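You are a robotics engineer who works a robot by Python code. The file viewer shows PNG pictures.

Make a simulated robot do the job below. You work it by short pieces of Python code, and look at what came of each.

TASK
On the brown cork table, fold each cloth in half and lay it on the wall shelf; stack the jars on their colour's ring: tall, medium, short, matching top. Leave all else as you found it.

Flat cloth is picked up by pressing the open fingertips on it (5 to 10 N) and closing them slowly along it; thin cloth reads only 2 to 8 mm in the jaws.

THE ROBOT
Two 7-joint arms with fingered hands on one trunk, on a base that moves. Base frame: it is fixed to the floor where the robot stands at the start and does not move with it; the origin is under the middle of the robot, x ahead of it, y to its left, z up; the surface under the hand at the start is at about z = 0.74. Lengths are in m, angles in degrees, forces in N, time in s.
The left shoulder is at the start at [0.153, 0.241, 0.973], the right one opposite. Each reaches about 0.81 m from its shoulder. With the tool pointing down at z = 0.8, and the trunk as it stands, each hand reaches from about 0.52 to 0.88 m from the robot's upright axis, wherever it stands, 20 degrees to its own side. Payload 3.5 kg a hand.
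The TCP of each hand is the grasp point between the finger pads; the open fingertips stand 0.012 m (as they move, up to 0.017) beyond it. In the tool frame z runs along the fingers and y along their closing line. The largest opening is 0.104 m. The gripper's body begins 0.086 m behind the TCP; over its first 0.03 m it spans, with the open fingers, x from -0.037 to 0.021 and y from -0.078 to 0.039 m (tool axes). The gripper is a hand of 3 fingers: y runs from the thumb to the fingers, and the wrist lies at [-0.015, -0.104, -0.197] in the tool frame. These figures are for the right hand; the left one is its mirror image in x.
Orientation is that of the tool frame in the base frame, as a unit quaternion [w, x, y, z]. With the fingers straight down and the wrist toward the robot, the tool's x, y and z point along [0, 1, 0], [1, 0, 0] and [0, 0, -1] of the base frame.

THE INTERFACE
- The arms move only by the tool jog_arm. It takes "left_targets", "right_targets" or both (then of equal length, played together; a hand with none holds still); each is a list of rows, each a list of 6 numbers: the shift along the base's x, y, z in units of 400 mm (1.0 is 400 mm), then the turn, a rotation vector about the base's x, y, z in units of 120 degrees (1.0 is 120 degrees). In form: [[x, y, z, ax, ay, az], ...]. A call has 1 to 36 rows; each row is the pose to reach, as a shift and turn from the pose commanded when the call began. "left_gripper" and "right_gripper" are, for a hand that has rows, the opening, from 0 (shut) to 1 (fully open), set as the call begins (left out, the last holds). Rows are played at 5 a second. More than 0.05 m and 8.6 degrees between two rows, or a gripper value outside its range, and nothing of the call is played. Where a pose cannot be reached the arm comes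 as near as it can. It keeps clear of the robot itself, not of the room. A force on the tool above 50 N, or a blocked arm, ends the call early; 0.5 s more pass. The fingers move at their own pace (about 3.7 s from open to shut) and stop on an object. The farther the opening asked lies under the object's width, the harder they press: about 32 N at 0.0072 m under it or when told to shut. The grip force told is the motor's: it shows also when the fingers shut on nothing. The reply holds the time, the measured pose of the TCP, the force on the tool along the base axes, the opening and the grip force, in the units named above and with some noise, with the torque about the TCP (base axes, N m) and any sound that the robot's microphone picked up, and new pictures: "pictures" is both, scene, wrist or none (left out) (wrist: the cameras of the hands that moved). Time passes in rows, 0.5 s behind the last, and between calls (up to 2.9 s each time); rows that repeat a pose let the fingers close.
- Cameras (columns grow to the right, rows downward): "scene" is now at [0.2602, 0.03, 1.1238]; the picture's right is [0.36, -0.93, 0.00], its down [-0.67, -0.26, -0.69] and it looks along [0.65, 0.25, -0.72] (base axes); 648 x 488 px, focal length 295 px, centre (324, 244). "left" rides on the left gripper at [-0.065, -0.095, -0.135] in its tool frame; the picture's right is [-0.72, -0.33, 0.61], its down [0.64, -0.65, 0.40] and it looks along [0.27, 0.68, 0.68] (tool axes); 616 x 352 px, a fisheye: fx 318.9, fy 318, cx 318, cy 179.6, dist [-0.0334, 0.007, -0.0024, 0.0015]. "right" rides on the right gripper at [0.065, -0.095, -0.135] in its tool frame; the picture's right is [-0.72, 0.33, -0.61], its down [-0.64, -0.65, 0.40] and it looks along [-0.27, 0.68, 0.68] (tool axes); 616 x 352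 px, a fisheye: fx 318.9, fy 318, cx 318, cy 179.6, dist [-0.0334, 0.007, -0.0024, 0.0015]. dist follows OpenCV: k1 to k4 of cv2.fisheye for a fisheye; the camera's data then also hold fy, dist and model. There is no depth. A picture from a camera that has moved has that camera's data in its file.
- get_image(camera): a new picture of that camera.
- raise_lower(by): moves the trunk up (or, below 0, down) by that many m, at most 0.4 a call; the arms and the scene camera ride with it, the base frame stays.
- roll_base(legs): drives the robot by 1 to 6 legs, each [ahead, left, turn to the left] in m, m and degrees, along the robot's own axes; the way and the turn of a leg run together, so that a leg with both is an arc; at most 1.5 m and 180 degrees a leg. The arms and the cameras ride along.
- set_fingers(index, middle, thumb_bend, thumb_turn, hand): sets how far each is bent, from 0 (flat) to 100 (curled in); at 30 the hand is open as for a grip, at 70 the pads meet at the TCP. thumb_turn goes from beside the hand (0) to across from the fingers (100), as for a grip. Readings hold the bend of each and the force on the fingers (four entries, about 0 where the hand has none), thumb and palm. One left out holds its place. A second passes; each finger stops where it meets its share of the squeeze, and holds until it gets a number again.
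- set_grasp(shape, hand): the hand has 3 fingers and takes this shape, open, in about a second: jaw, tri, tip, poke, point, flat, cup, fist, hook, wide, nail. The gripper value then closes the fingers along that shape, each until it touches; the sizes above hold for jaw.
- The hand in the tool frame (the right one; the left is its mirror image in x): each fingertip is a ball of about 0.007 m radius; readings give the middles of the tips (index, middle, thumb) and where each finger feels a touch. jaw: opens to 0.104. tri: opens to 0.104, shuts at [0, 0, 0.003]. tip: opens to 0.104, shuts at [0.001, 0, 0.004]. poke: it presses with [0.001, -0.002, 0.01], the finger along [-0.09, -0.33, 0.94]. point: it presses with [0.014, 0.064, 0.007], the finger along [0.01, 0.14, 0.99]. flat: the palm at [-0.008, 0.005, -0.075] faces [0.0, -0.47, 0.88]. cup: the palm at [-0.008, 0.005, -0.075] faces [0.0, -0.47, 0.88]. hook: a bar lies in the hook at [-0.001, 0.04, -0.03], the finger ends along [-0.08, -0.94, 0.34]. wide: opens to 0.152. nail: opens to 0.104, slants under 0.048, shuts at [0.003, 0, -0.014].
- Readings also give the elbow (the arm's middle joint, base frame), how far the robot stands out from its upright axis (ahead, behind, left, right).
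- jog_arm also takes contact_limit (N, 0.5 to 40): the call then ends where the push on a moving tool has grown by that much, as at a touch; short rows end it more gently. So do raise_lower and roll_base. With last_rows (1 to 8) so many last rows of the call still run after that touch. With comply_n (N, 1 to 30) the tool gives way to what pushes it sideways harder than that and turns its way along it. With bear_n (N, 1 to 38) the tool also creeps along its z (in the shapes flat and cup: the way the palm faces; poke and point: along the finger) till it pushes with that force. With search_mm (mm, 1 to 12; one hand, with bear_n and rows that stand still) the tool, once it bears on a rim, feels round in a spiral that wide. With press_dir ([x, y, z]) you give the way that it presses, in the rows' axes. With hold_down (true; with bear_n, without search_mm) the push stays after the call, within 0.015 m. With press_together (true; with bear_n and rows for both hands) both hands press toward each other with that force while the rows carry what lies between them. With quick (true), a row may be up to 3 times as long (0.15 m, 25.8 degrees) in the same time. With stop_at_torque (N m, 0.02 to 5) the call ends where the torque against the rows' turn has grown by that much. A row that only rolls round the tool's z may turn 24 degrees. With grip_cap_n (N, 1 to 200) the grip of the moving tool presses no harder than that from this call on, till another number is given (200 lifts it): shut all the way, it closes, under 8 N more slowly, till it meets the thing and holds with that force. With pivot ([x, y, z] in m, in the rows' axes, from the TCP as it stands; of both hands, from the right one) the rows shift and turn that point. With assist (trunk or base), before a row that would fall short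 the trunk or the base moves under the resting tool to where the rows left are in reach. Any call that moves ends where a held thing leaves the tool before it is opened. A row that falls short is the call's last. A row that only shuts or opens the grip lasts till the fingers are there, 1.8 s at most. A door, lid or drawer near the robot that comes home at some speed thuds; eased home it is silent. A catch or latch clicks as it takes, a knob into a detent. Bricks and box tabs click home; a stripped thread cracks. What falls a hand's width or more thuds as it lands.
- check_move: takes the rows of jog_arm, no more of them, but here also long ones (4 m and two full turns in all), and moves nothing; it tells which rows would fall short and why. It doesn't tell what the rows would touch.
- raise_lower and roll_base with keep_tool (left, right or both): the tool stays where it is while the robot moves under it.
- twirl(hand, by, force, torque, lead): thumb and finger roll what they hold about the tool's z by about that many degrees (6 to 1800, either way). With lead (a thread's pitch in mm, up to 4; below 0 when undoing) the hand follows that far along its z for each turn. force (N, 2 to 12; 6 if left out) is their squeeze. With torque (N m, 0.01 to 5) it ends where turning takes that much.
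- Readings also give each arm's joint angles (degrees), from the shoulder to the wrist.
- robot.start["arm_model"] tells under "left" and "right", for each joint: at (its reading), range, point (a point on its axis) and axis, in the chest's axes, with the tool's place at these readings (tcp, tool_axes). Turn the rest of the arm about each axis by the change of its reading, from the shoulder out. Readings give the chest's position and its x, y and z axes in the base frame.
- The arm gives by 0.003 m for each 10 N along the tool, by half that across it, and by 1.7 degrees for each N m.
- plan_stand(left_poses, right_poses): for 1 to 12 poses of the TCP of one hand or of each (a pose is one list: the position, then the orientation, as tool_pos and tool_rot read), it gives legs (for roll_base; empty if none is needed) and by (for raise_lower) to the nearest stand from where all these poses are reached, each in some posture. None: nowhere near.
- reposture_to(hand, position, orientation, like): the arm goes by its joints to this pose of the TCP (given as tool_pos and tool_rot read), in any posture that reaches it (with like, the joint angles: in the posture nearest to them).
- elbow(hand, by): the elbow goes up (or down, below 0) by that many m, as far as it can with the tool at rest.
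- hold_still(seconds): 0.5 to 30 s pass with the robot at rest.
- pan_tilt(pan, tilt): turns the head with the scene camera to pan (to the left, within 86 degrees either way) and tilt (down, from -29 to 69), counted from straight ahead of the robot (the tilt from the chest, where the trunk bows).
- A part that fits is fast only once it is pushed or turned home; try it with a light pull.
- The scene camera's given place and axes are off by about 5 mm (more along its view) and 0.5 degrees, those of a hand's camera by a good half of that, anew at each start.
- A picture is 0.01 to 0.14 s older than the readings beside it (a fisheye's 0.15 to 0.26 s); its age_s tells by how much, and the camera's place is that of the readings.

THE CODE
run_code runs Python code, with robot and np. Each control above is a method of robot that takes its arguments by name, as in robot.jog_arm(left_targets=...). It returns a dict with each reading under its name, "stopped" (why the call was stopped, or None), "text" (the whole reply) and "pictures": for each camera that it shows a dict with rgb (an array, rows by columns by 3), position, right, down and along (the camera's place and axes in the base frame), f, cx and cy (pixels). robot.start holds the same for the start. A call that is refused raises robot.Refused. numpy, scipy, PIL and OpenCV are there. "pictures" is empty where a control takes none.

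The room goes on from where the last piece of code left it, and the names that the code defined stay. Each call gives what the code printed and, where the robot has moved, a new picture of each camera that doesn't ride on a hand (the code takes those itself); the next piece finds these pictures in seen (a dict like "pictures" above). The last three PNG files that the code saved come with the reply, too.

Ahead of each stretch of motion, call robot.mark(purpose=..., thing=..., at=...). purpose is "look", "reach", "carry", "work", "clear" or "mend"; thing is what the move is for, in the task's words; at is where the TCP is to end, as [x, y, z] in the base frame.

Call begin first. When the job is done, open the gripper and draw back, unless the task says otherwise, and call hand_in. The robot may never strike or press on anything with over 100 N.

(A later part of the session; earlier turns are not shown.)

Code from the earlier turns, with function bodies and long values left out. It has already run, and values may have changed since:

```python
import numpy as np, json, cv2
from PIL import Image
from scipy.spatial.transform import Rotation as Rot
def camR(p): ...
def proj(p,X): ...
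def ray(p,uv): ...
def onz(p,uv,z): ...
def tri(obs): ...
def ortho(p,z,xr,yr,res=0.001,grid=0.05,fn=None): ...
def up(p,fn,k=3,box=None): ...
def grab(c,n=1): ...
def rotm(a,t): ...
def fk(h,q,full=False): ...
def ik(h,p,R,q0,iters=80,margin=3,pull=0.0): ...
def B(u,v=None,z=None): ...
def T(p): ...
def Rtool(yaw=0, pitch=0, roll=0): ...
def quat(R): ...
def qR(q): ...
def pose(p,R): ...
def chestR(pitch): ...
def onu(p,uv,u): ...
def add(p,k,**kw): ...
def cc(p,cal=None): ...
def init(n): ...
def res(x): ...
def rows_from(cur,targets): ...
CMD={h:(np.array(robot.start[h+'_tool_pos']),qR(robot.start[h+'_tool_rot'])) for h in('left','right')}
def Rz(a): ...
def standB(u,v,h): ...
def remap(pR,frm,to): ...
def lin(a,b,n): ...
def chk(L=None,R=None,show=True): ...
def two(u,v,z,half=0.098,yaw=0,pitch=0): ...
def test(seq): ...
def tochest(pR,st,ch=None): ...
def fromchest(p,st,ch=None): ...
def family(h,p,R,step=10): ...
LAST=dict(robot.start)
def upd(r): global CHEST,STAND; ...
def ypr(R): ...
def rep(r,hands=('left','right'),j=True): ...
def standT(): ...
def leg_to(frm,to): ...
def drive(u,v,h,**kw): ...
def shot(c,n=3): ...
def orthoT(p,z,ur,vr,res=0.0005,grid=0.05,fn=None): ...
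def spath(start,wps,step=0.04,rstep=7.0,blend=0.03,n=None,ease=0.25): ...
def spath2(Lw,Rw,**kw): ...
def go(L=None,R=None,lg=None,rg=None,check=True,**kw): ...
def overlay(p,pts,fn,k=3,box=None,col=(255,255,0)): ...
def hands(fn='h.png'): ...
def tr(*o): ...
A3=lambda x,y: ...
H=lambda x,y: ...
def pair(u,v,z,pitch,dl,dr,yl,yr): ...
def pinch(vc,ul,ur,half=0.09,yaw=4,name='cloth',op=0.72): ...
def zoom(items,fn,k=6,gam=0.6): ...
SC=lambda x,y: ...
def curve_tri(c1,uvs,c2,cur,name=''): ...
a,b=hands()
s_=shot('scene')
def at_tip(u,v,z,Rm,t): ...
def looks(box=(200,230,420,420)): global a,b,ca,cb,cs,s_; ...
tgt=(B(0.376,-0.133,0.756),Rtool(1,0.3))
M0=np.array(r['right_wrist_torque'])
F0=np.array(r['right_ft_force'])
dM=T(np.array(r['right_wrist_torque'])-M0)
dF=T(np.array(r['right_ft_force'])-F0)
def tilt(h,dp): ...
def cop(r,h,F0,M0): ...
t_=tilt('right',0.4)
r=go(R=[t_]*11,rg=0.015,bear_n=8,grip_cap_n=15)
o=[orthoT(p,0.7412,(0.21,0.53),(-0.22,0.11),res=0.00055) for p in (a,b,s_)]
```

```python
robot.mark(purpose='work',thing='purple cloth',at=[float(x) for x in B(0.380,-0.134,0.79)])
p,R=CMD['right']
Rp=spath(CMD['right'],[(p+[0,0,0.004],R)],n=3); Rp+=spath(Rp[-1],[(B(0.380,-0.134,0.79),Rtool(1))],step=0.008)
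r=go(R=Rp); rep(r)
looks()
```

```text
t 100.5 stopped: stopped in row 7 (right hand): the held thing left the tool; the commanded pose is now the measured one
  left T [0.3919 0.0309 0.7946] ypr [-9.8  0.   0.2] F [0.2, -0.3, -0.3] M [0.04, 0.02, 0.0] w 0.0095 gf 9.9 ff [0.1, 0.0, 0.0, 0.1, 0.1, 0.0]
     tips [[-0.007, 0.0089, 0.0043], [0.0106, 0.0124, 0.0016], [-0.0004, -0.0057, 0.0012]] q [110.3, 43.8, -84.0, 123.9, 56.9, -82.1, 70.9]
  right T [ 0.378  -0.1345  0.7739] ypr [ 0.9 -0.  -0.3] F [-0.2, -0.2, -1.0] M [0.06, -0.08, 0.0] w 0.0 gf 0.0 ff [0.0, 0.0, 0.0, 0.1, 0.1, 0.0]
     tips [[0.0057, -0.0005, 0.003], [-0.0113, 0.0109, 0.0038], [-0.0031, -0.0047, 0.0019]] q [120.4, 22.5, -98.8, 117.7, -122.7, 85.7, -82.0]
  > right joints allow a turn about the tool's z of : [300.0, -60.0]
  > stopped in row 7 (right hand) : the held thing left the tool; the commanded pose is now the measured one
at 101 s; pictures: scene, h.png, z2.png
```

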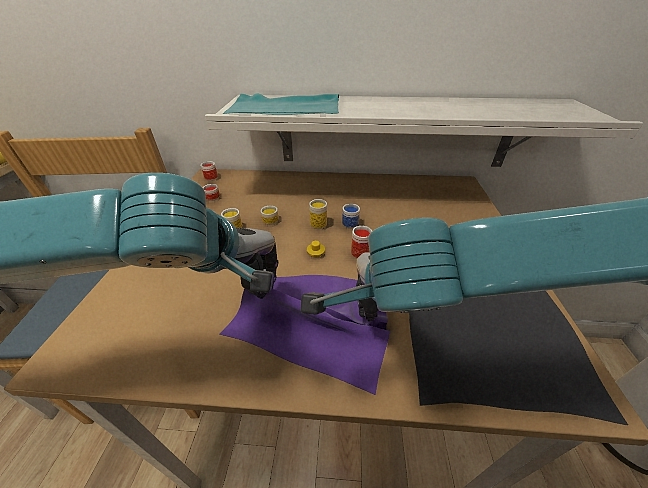

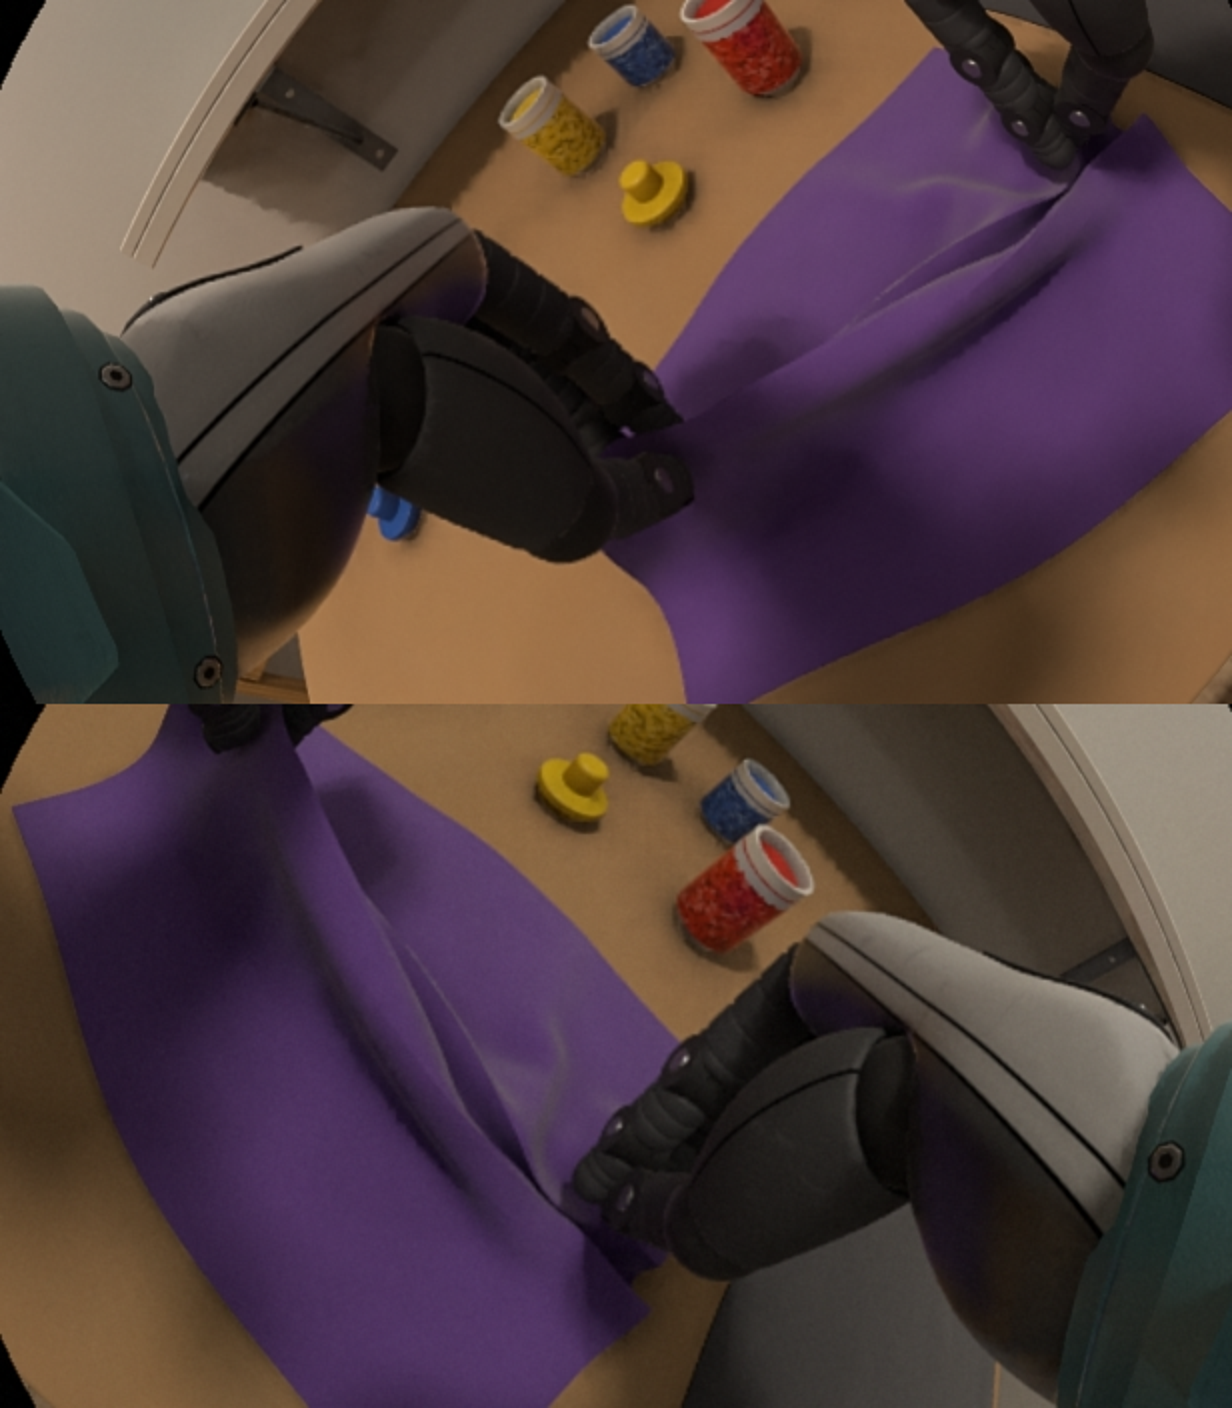

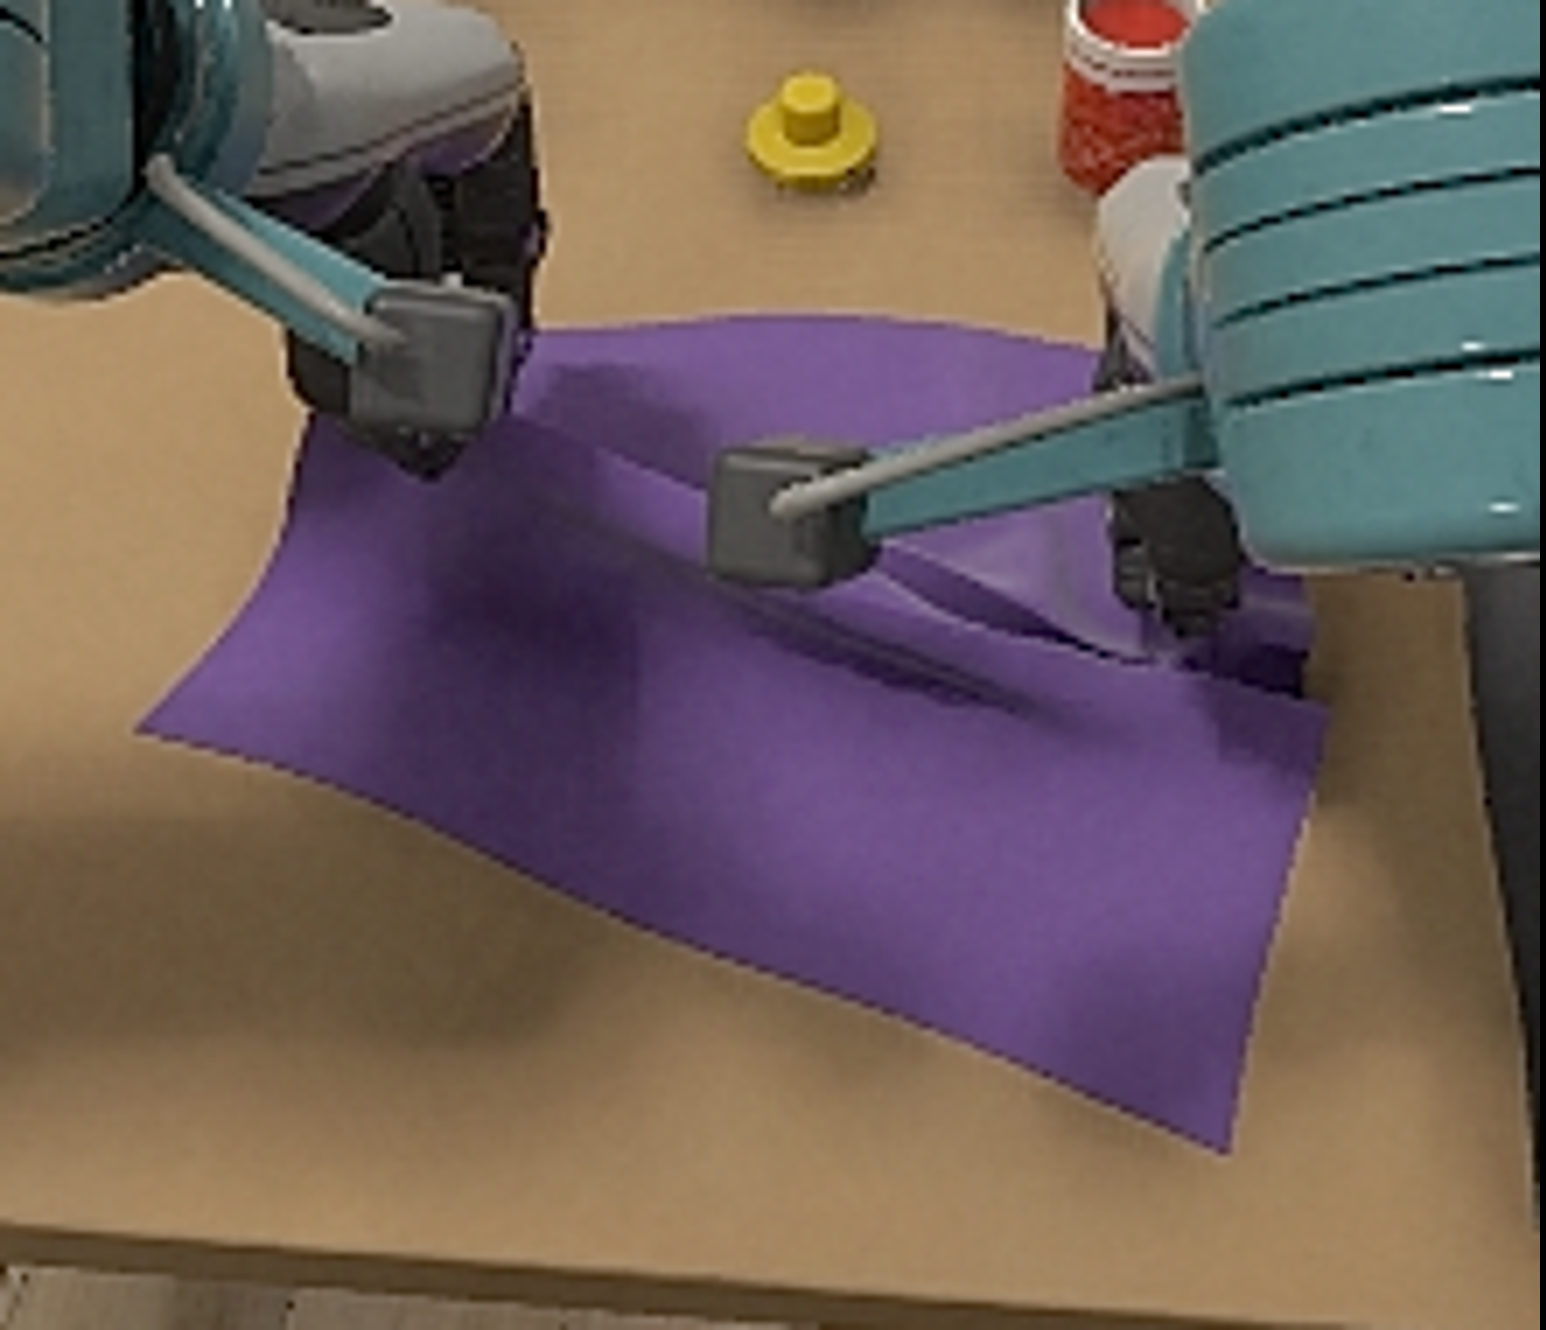

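```python
robot.mark(purpose='mend',thing='purple cloth',at=[float(x) for x in B(0.372,-0.134,0.755)])
Rp=spath(CMD['right'],[(B(0.372,-0.136,0.805),Rtool(8))],n=9)
Lp=[CMD['left']]+spath(CMD['left'],[(B(0.402,0.031,0.82),Rtool(-2))],n=8)
r=go(Lp,Rp,rg=0.42); rep(r)
looks()
o=[orthoT(p,0.7412,(0.21,0.53),(-0.22,0.11),res=0.00055) for p in (a,b,s_)]
Image.fromarray(np.hstack(o)).save('o.png')
```

```text
t 102.7 stopped: None
  left T [0.4024 0.0312 0.8196] ypr [-2.2 -0.1  0.1] F [0.4, -0.3, -0.5] M [0.03, 0.02, 0.03] w 0.0095 gf 10.0 ff [0.0, 0.0, 0.0, 0.0, 0.0, 0.0]
     tips [[-0.007, 0.0089, 0.0043], [0.0106, 0.0124, 0.0016], [-0.0004, -0.0057, 0.0012]] q [113.0, 40.6, -82.1, 120.8, 59.1, -88.6, 76.3]
  right T [ 0.3724 -0.1355  0.805 ] ypr [ 7.8  0.2 -0. ] F [-0.3, -0.5, -0.9] M [0.12, -0.09, 0.01] w 0.0418 gf 0.1 ff [0.0, 0.0, 0.1, 0.1, 0.0, 0.1]
     tips [[0.0065, 0.0286, 0.0044], [-0.0112, 0.0286, 0.0029], [0.0001, -0.0306, 0.0024]] q [123.4, 25.7, -95.7, 120.0, -118.8, 82.9, -89.9]
  > left joints allow a turn about the tool's z of : [220.0, -130.0]
  > right joints allow a turn about the tool's z of : [50.0, -50.0]
at 103 s; pictures: scene, h.png, z2.png, o.png
```

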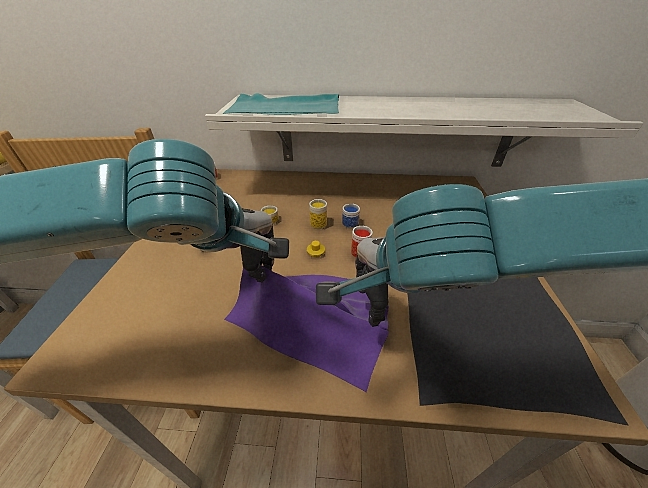

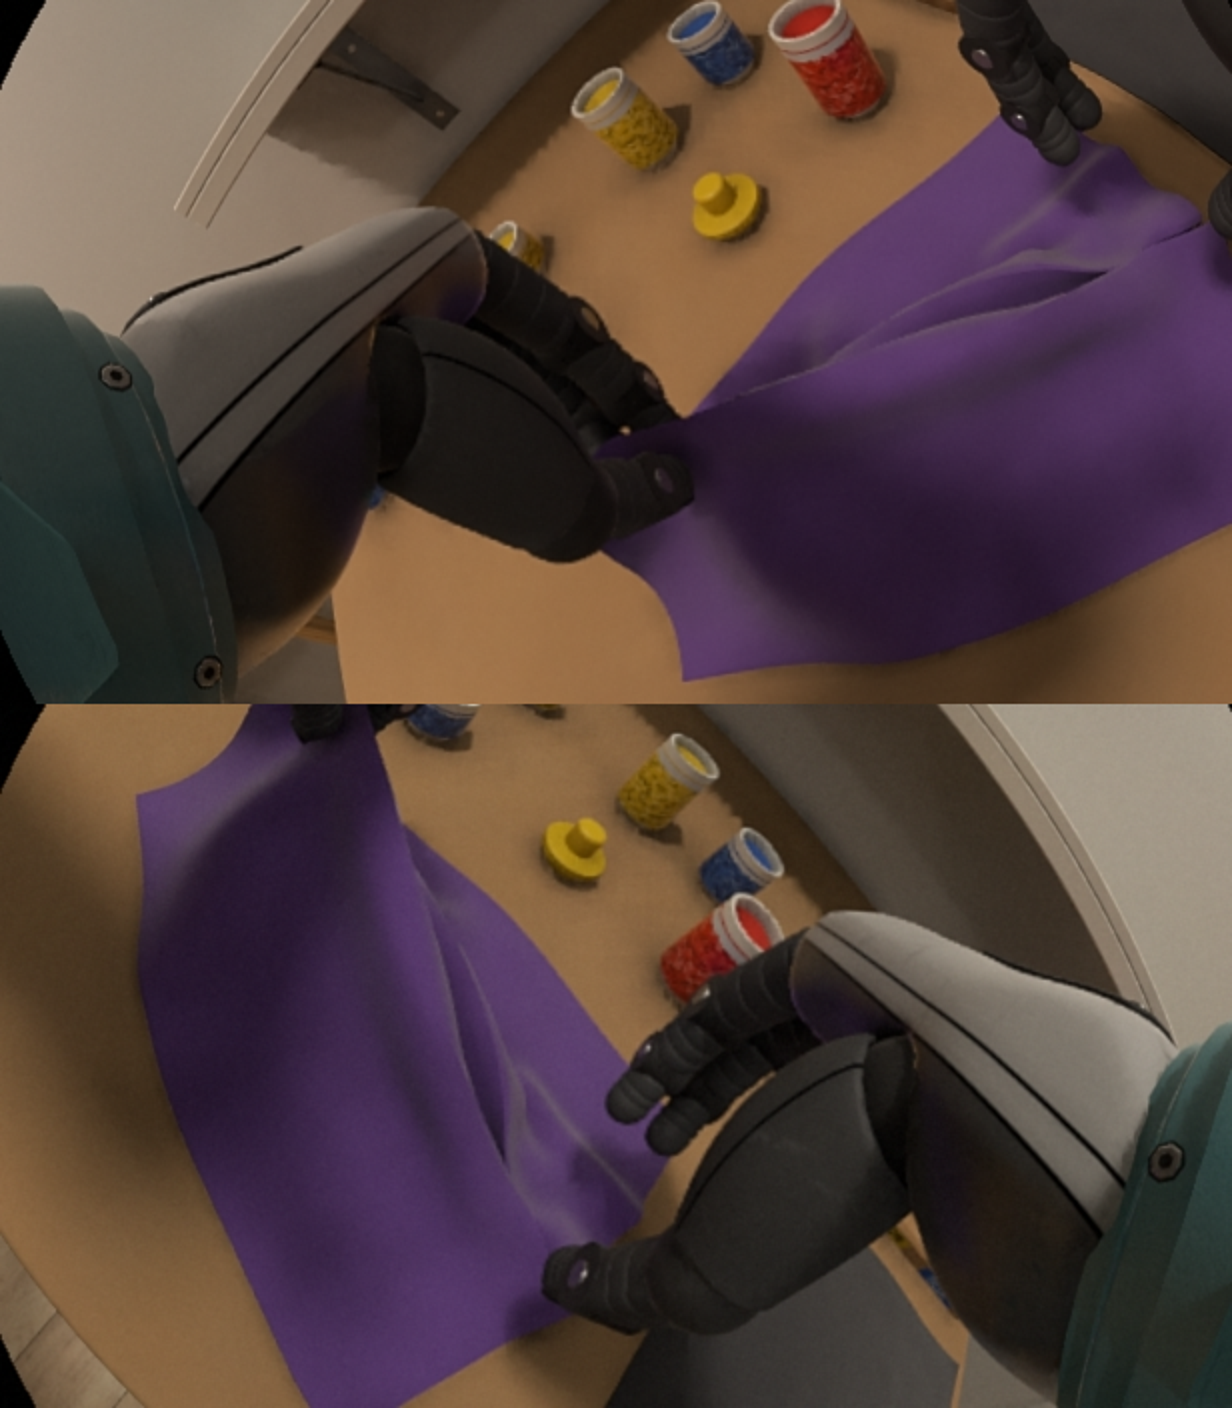

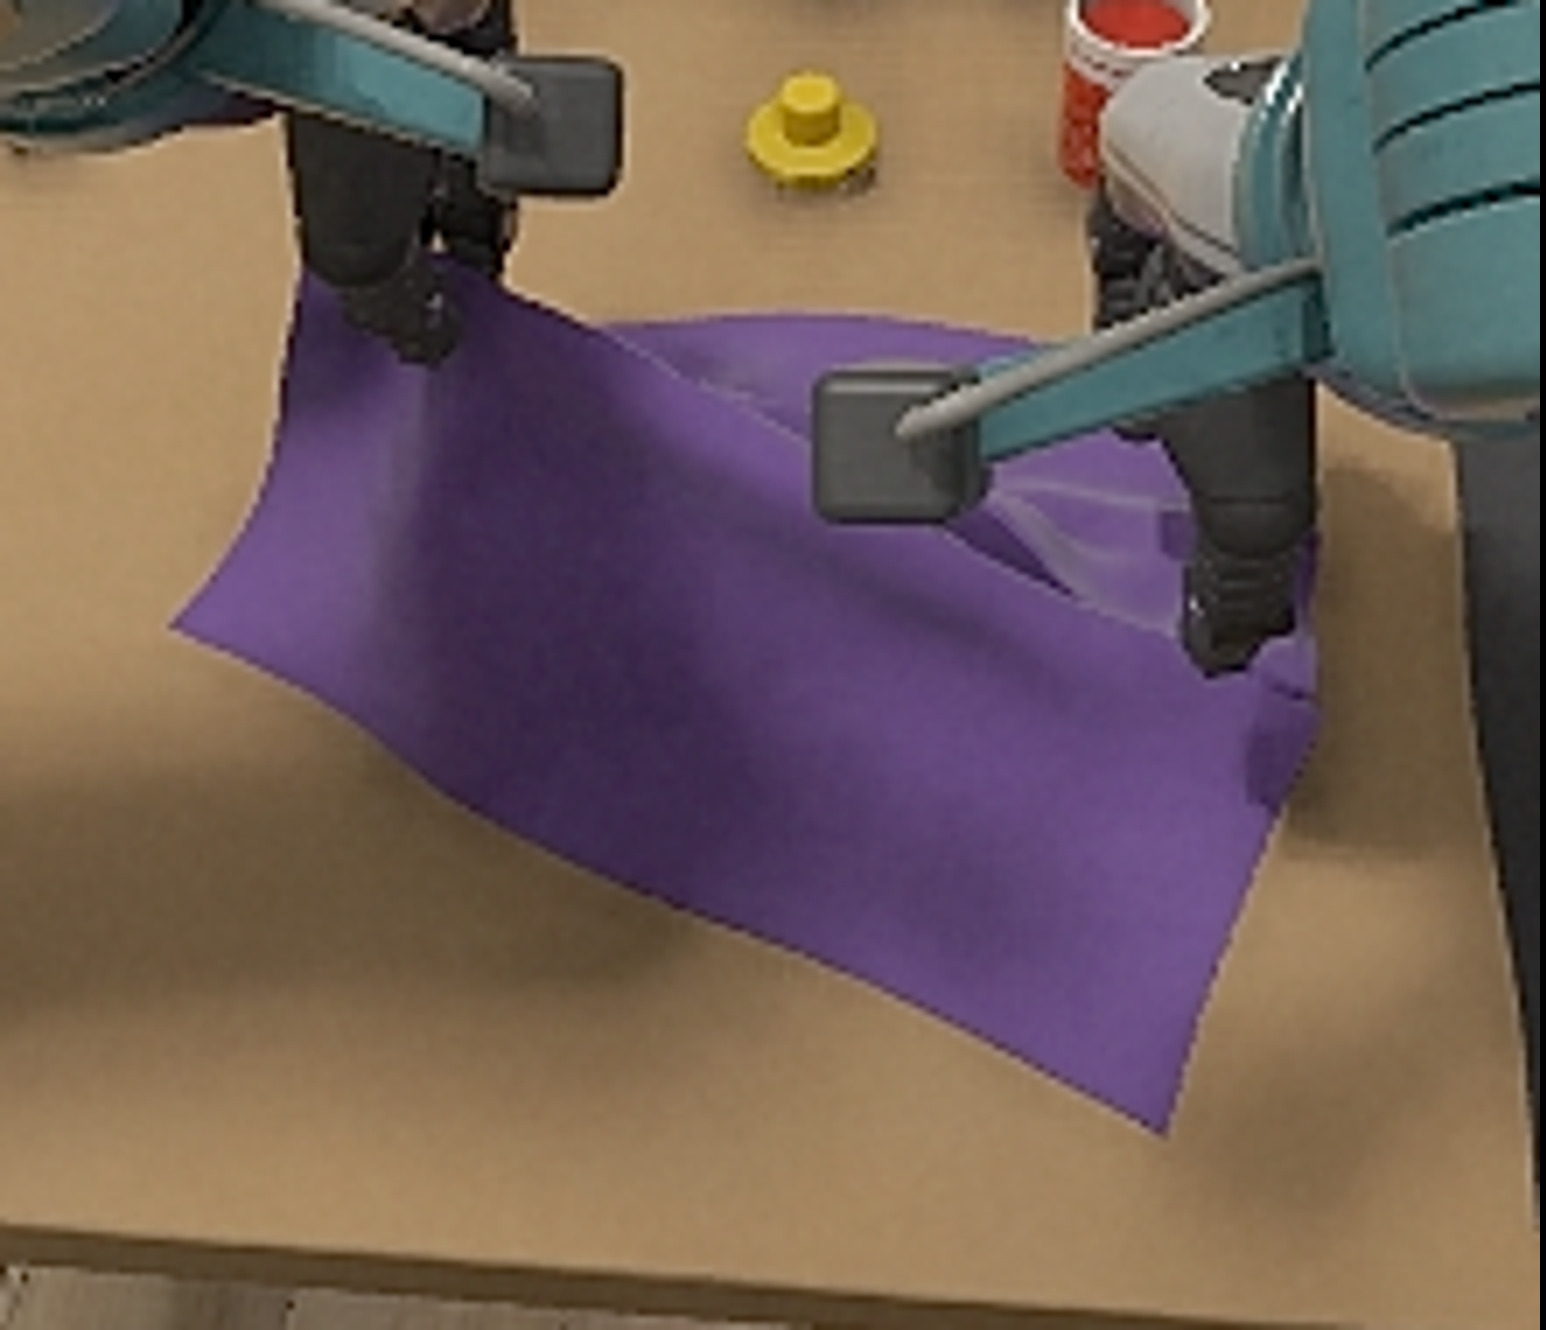

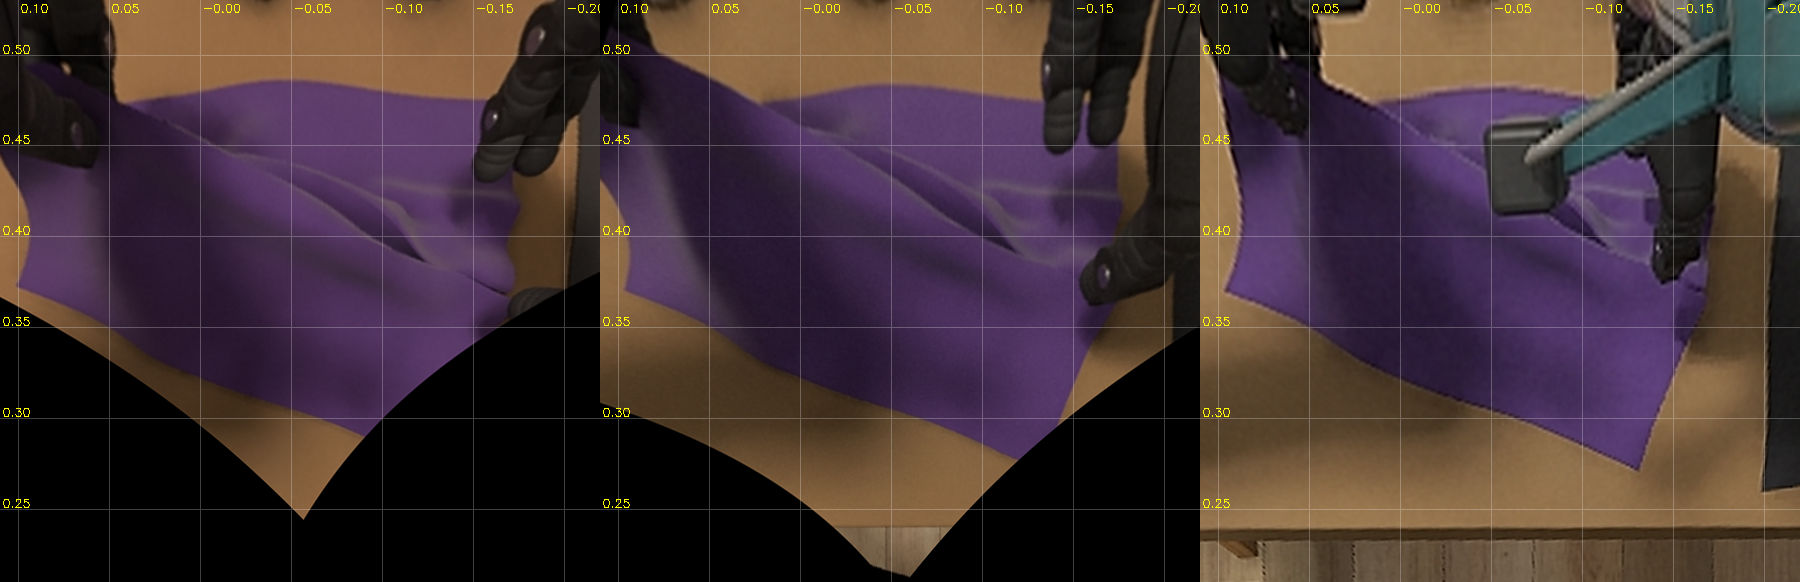

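```python
th=np.array(LAST['right_fingertips'][2]); R15=Rtool(4,14)
p0=at_tip(0.318,-0.123,0.7475,R15,th); p1=at_tip(0.266,-0.109,0.7475,R15,th)
Rp=spath(CMD['right'],[(p0[0]+[0,0,0.02],R15),p0],n=7,blend=0.012)
Lp=spath(CMD['left'],[(B(0.396,0.031,0.80),Rtool(-5))],n=7)
Rp+=spath(p0,[p1],n=10); Lp+=spath(Lp[-1],[(B(0.388,0.029,0.785),Rtool(-8))],n=10)
robot.mark(purpose='mend',thing='purple cloth',at=[float(x) for x in p1[0]])
r=go(Lp,Rp); rep(r)
looks()
o=[orthoT(p,0.7412,(0.19,0.53),(-0.22,0.11),res=0.00055) for p in (a,b,s_)]
Image.fromarray(np.hstack(o)).save('o.png')
```

```text
t 106.4 stopped: None
  left T [0.388  0.0291 0.7852] ypr [-7.7 -0.  -0.2] F [0.1, -0.4, -0.1] M [0.06, 0.03, 0.04] w 0.0095 gf 10.2 ff [0.0, 0.0, 0.0, 0.0, 0.0, 0.0]
     tips [[-0.007, 0.0089, 0.0043], [0.0106, 0.0124, 0.0016], [-0.0004, -0.0057, 0.0012]] q [108.5, 43.2, -84.0, 124.9, 54.5, -83.6, 74.2]
  right T [ 0.2967 -0.1076  0.7595] ypr [ 4.3 14.2  0.1] F [4.5, -0.2, 6.1] M [0.08, 0.09, 0.05] w 0.044 gf 0.2 ff [0.0, 0.0, 0.1, 0.0, 0.0, 0.1]
     tips [[0.0065, 0.0286, 0.0044], [-0.0112, 0.0286, 0.0029], [-0.0006, -0.0292, 0.0034]] q [120.0, 10.9, -106.9, 136.3, -138.7, 102.0, -57.1]
  > left joints allow a turn about the tool's z of : [220.0, -110.0]
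  > right joints allow a turn about the tool's z of : [80.0, -100.0]
at 106 s; pictures: scene, h.png, z2.png, o.png
```

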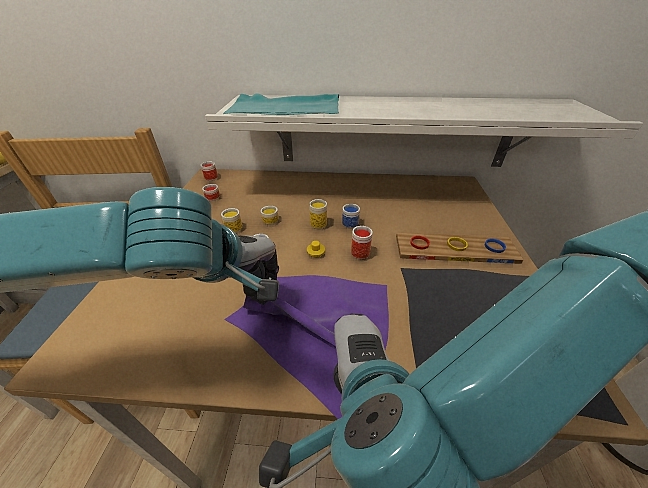

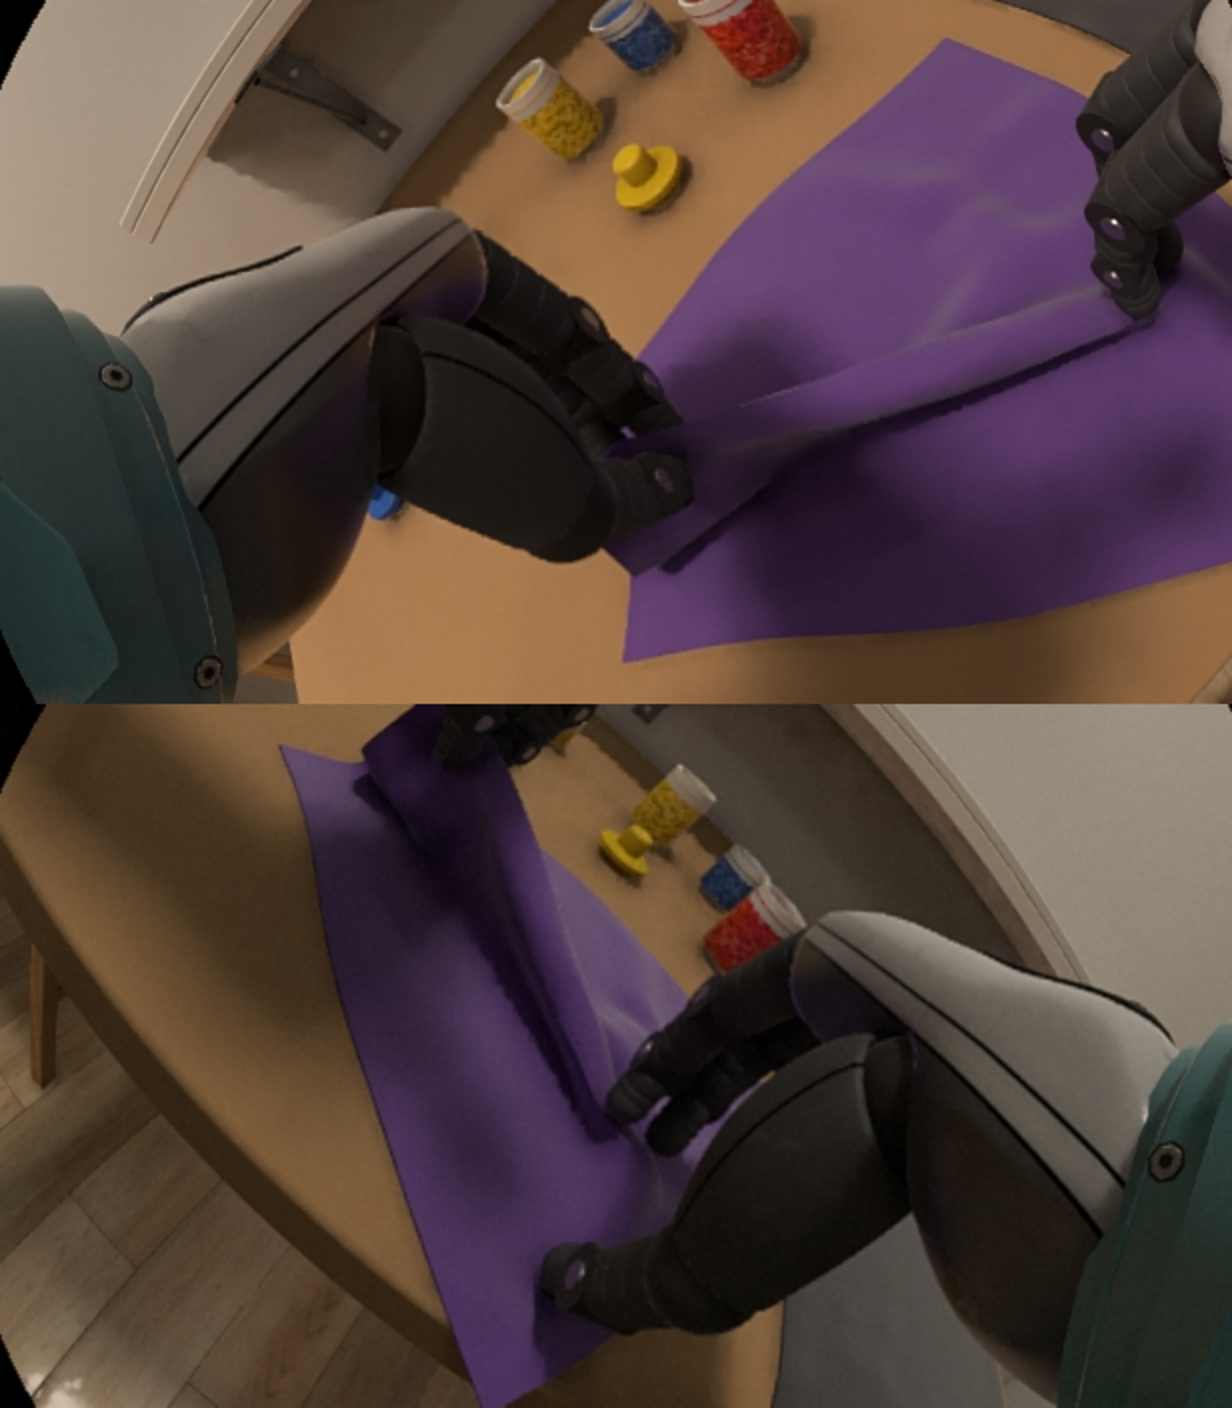

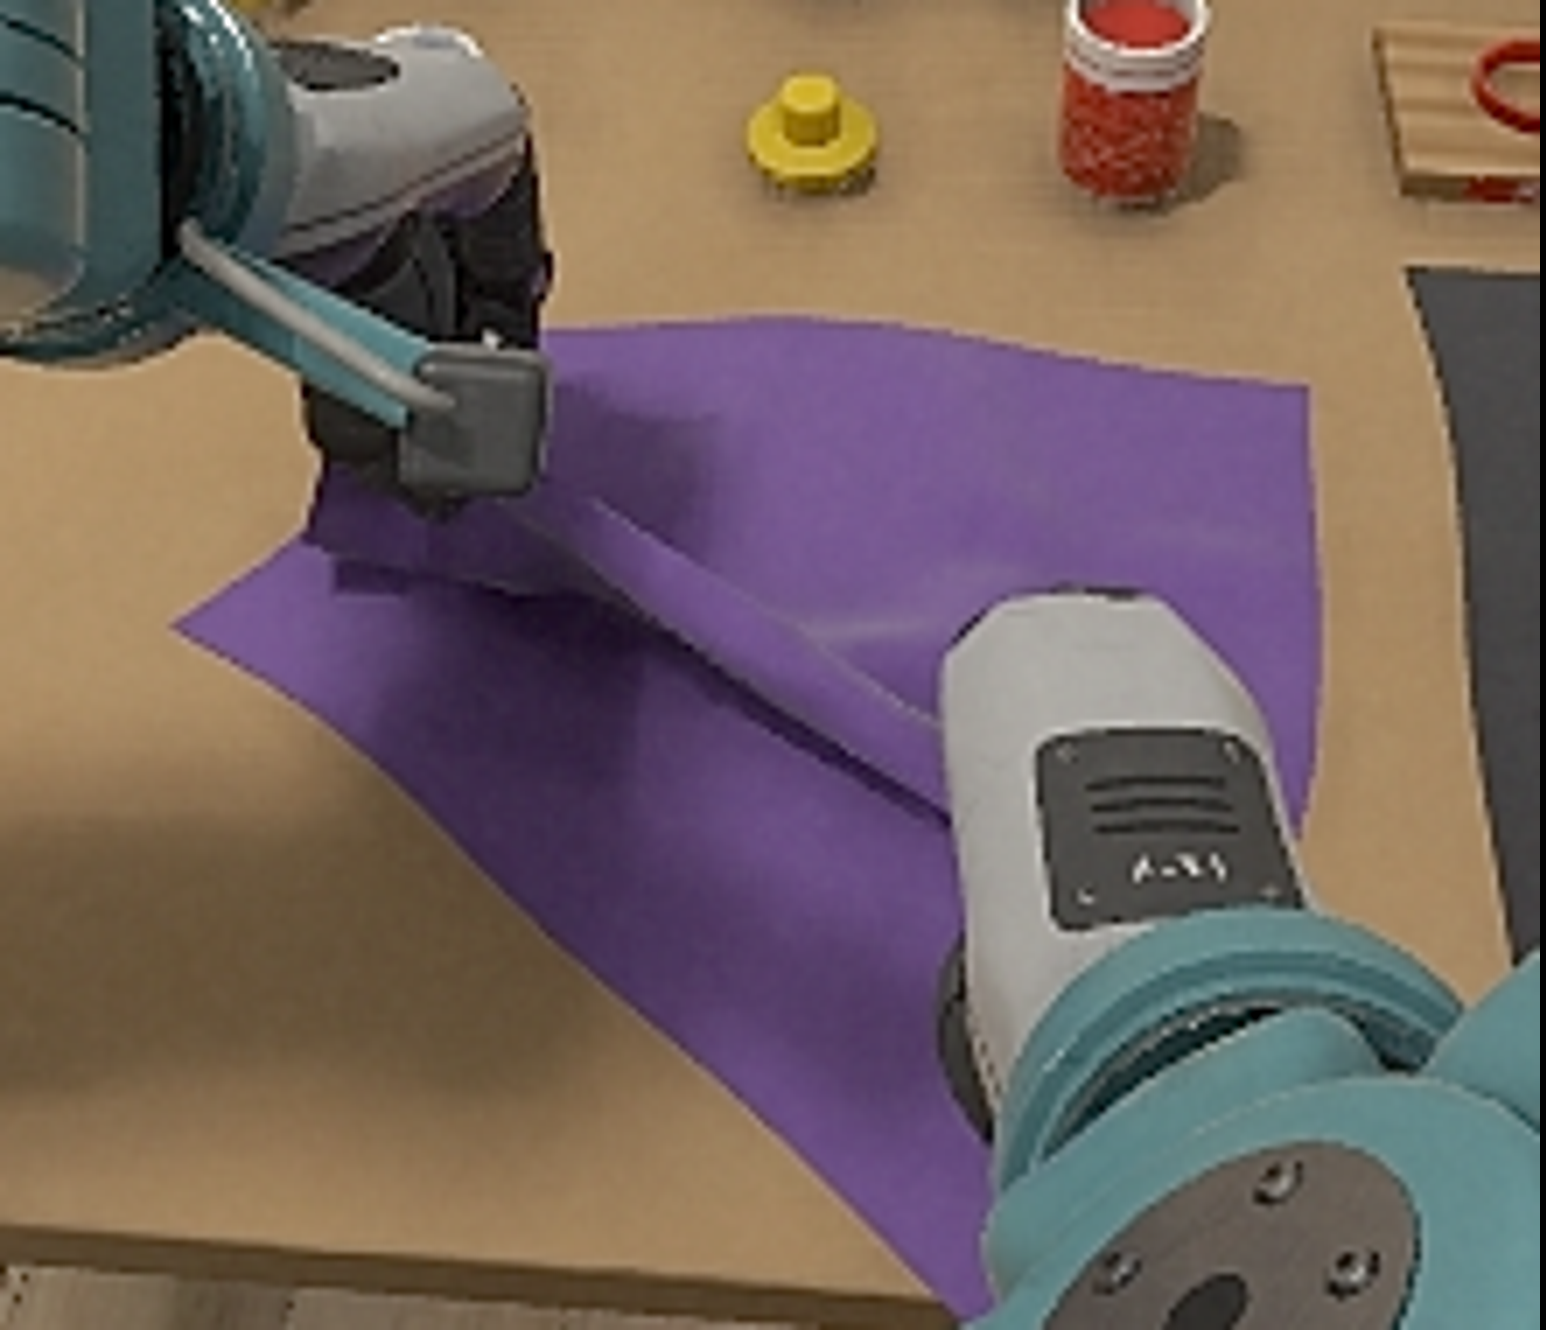

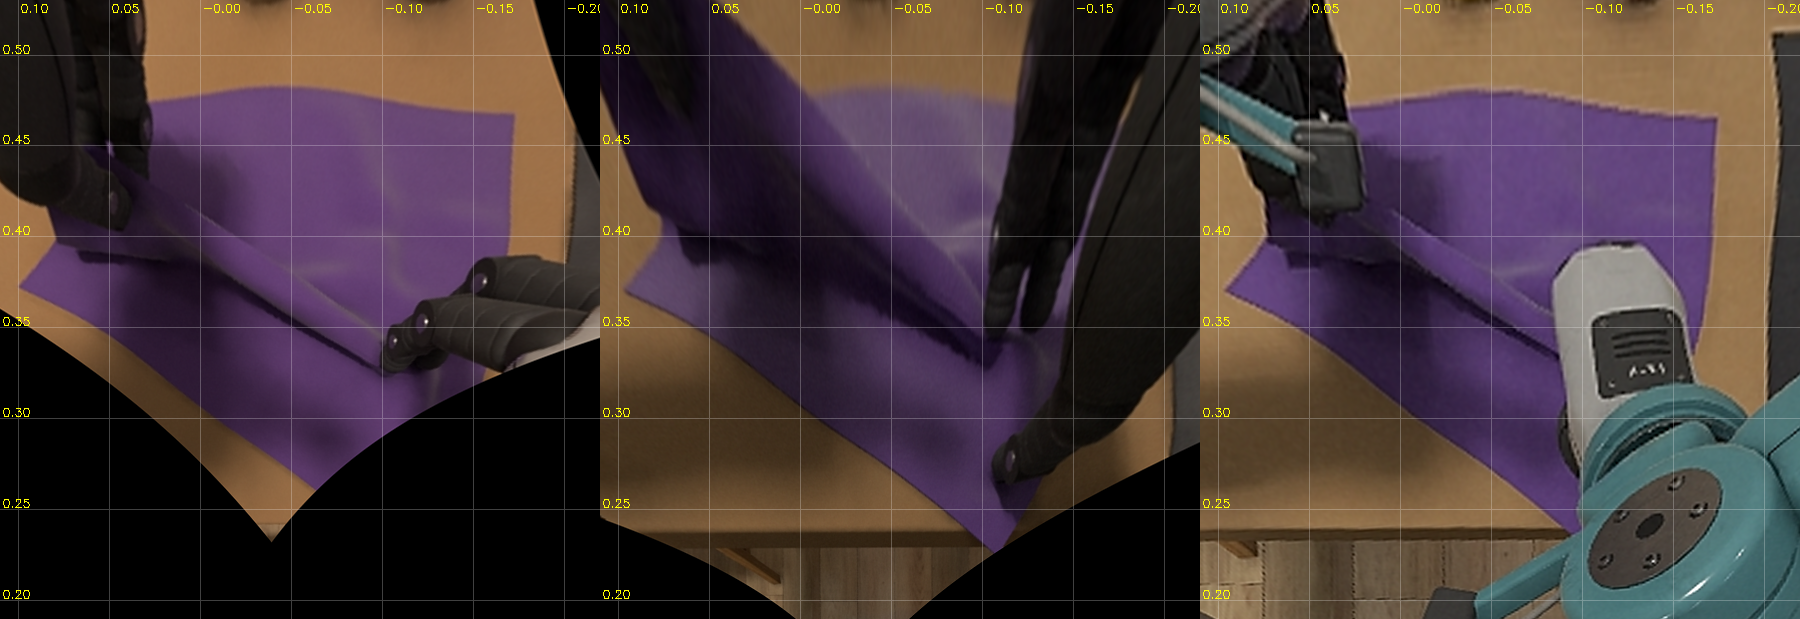

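```python
p,R=CMD['right']; Rn=Rtool(-9,0)
Rp=spath(CMD['right'],[(p+[0,0,0.02],R),(B(0.351,-0.126,0.778),Rn),(B(0.351,-0.126,0.758),Rn)],n=12,blend=0.012)
Lp=spath(CMD['left'],[(B(0.392,0.029,0.805),Rtool(-12))],n=6); Lp+=[Lp[-1]]*6
robot.mark(purpose='mend',thing='purple cloth',at=[float(x) for x in B(0.351,-0.126,0.752)])
r=go(Lp,Rp,rg=0.6); rep(r); M0=np.array(r['right_wrist_torque']); F0=np.array(r['right_ft_force'])
looks()
o=[orthoT(p,0.7412,(0.19,0.53),(-0.22,0.11),res=0.00055) for p in (a,b,s_)]
Image.fromarray(np.hstack(o)).save('o.png')
```

```text
t 109.1 stopped: None
  left T [0.3918 0.0285 0.8047] ypr [-12.   -0.   -0.2] F [0.0, -0.3, -0.4] M [0.02, 0.0, 0.02] w 0.0095 gf 10.1 ff [0.1, 0.0, 0.0, 0.1, 0.0, 0.1]
     tips [[-0.007, 0.0089, 0.0043], [0.0106, 0.0124, 0.0016], [-0.0004, -0.0057, 0.0012]] q [110.2, 44.0, -81.9, 123.5, 58.7, -81.8, 67.8]
  right T [ 0.3489 -0.1262  0.7552] ypr [-9.3 -0.2 -0.2] F [0.1, -0.1, 0.2] M [0.03, 0.03, 0.03] w 0.0634 gf 0.0 ff [0.1, 0.1, 0.0, 0.1, 0.1, 0.0]
     tips [[0.0063, 0.0375, 0.0042], [-0.011, 0.0388, 0.0034], [0.0003, -0.0395, 0.0039]] q [118.4, 16.7, -100.0, 119.7, -122.4, 94.7, -66.5]
  > left joints allow a turn about the tool's z of : [210.0, -120.0]
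  > right joints allow a turn about the tool's z of : [30.0, -80.0]
at 109 s; pictures: scene, h.png, z2.png, o.png
```

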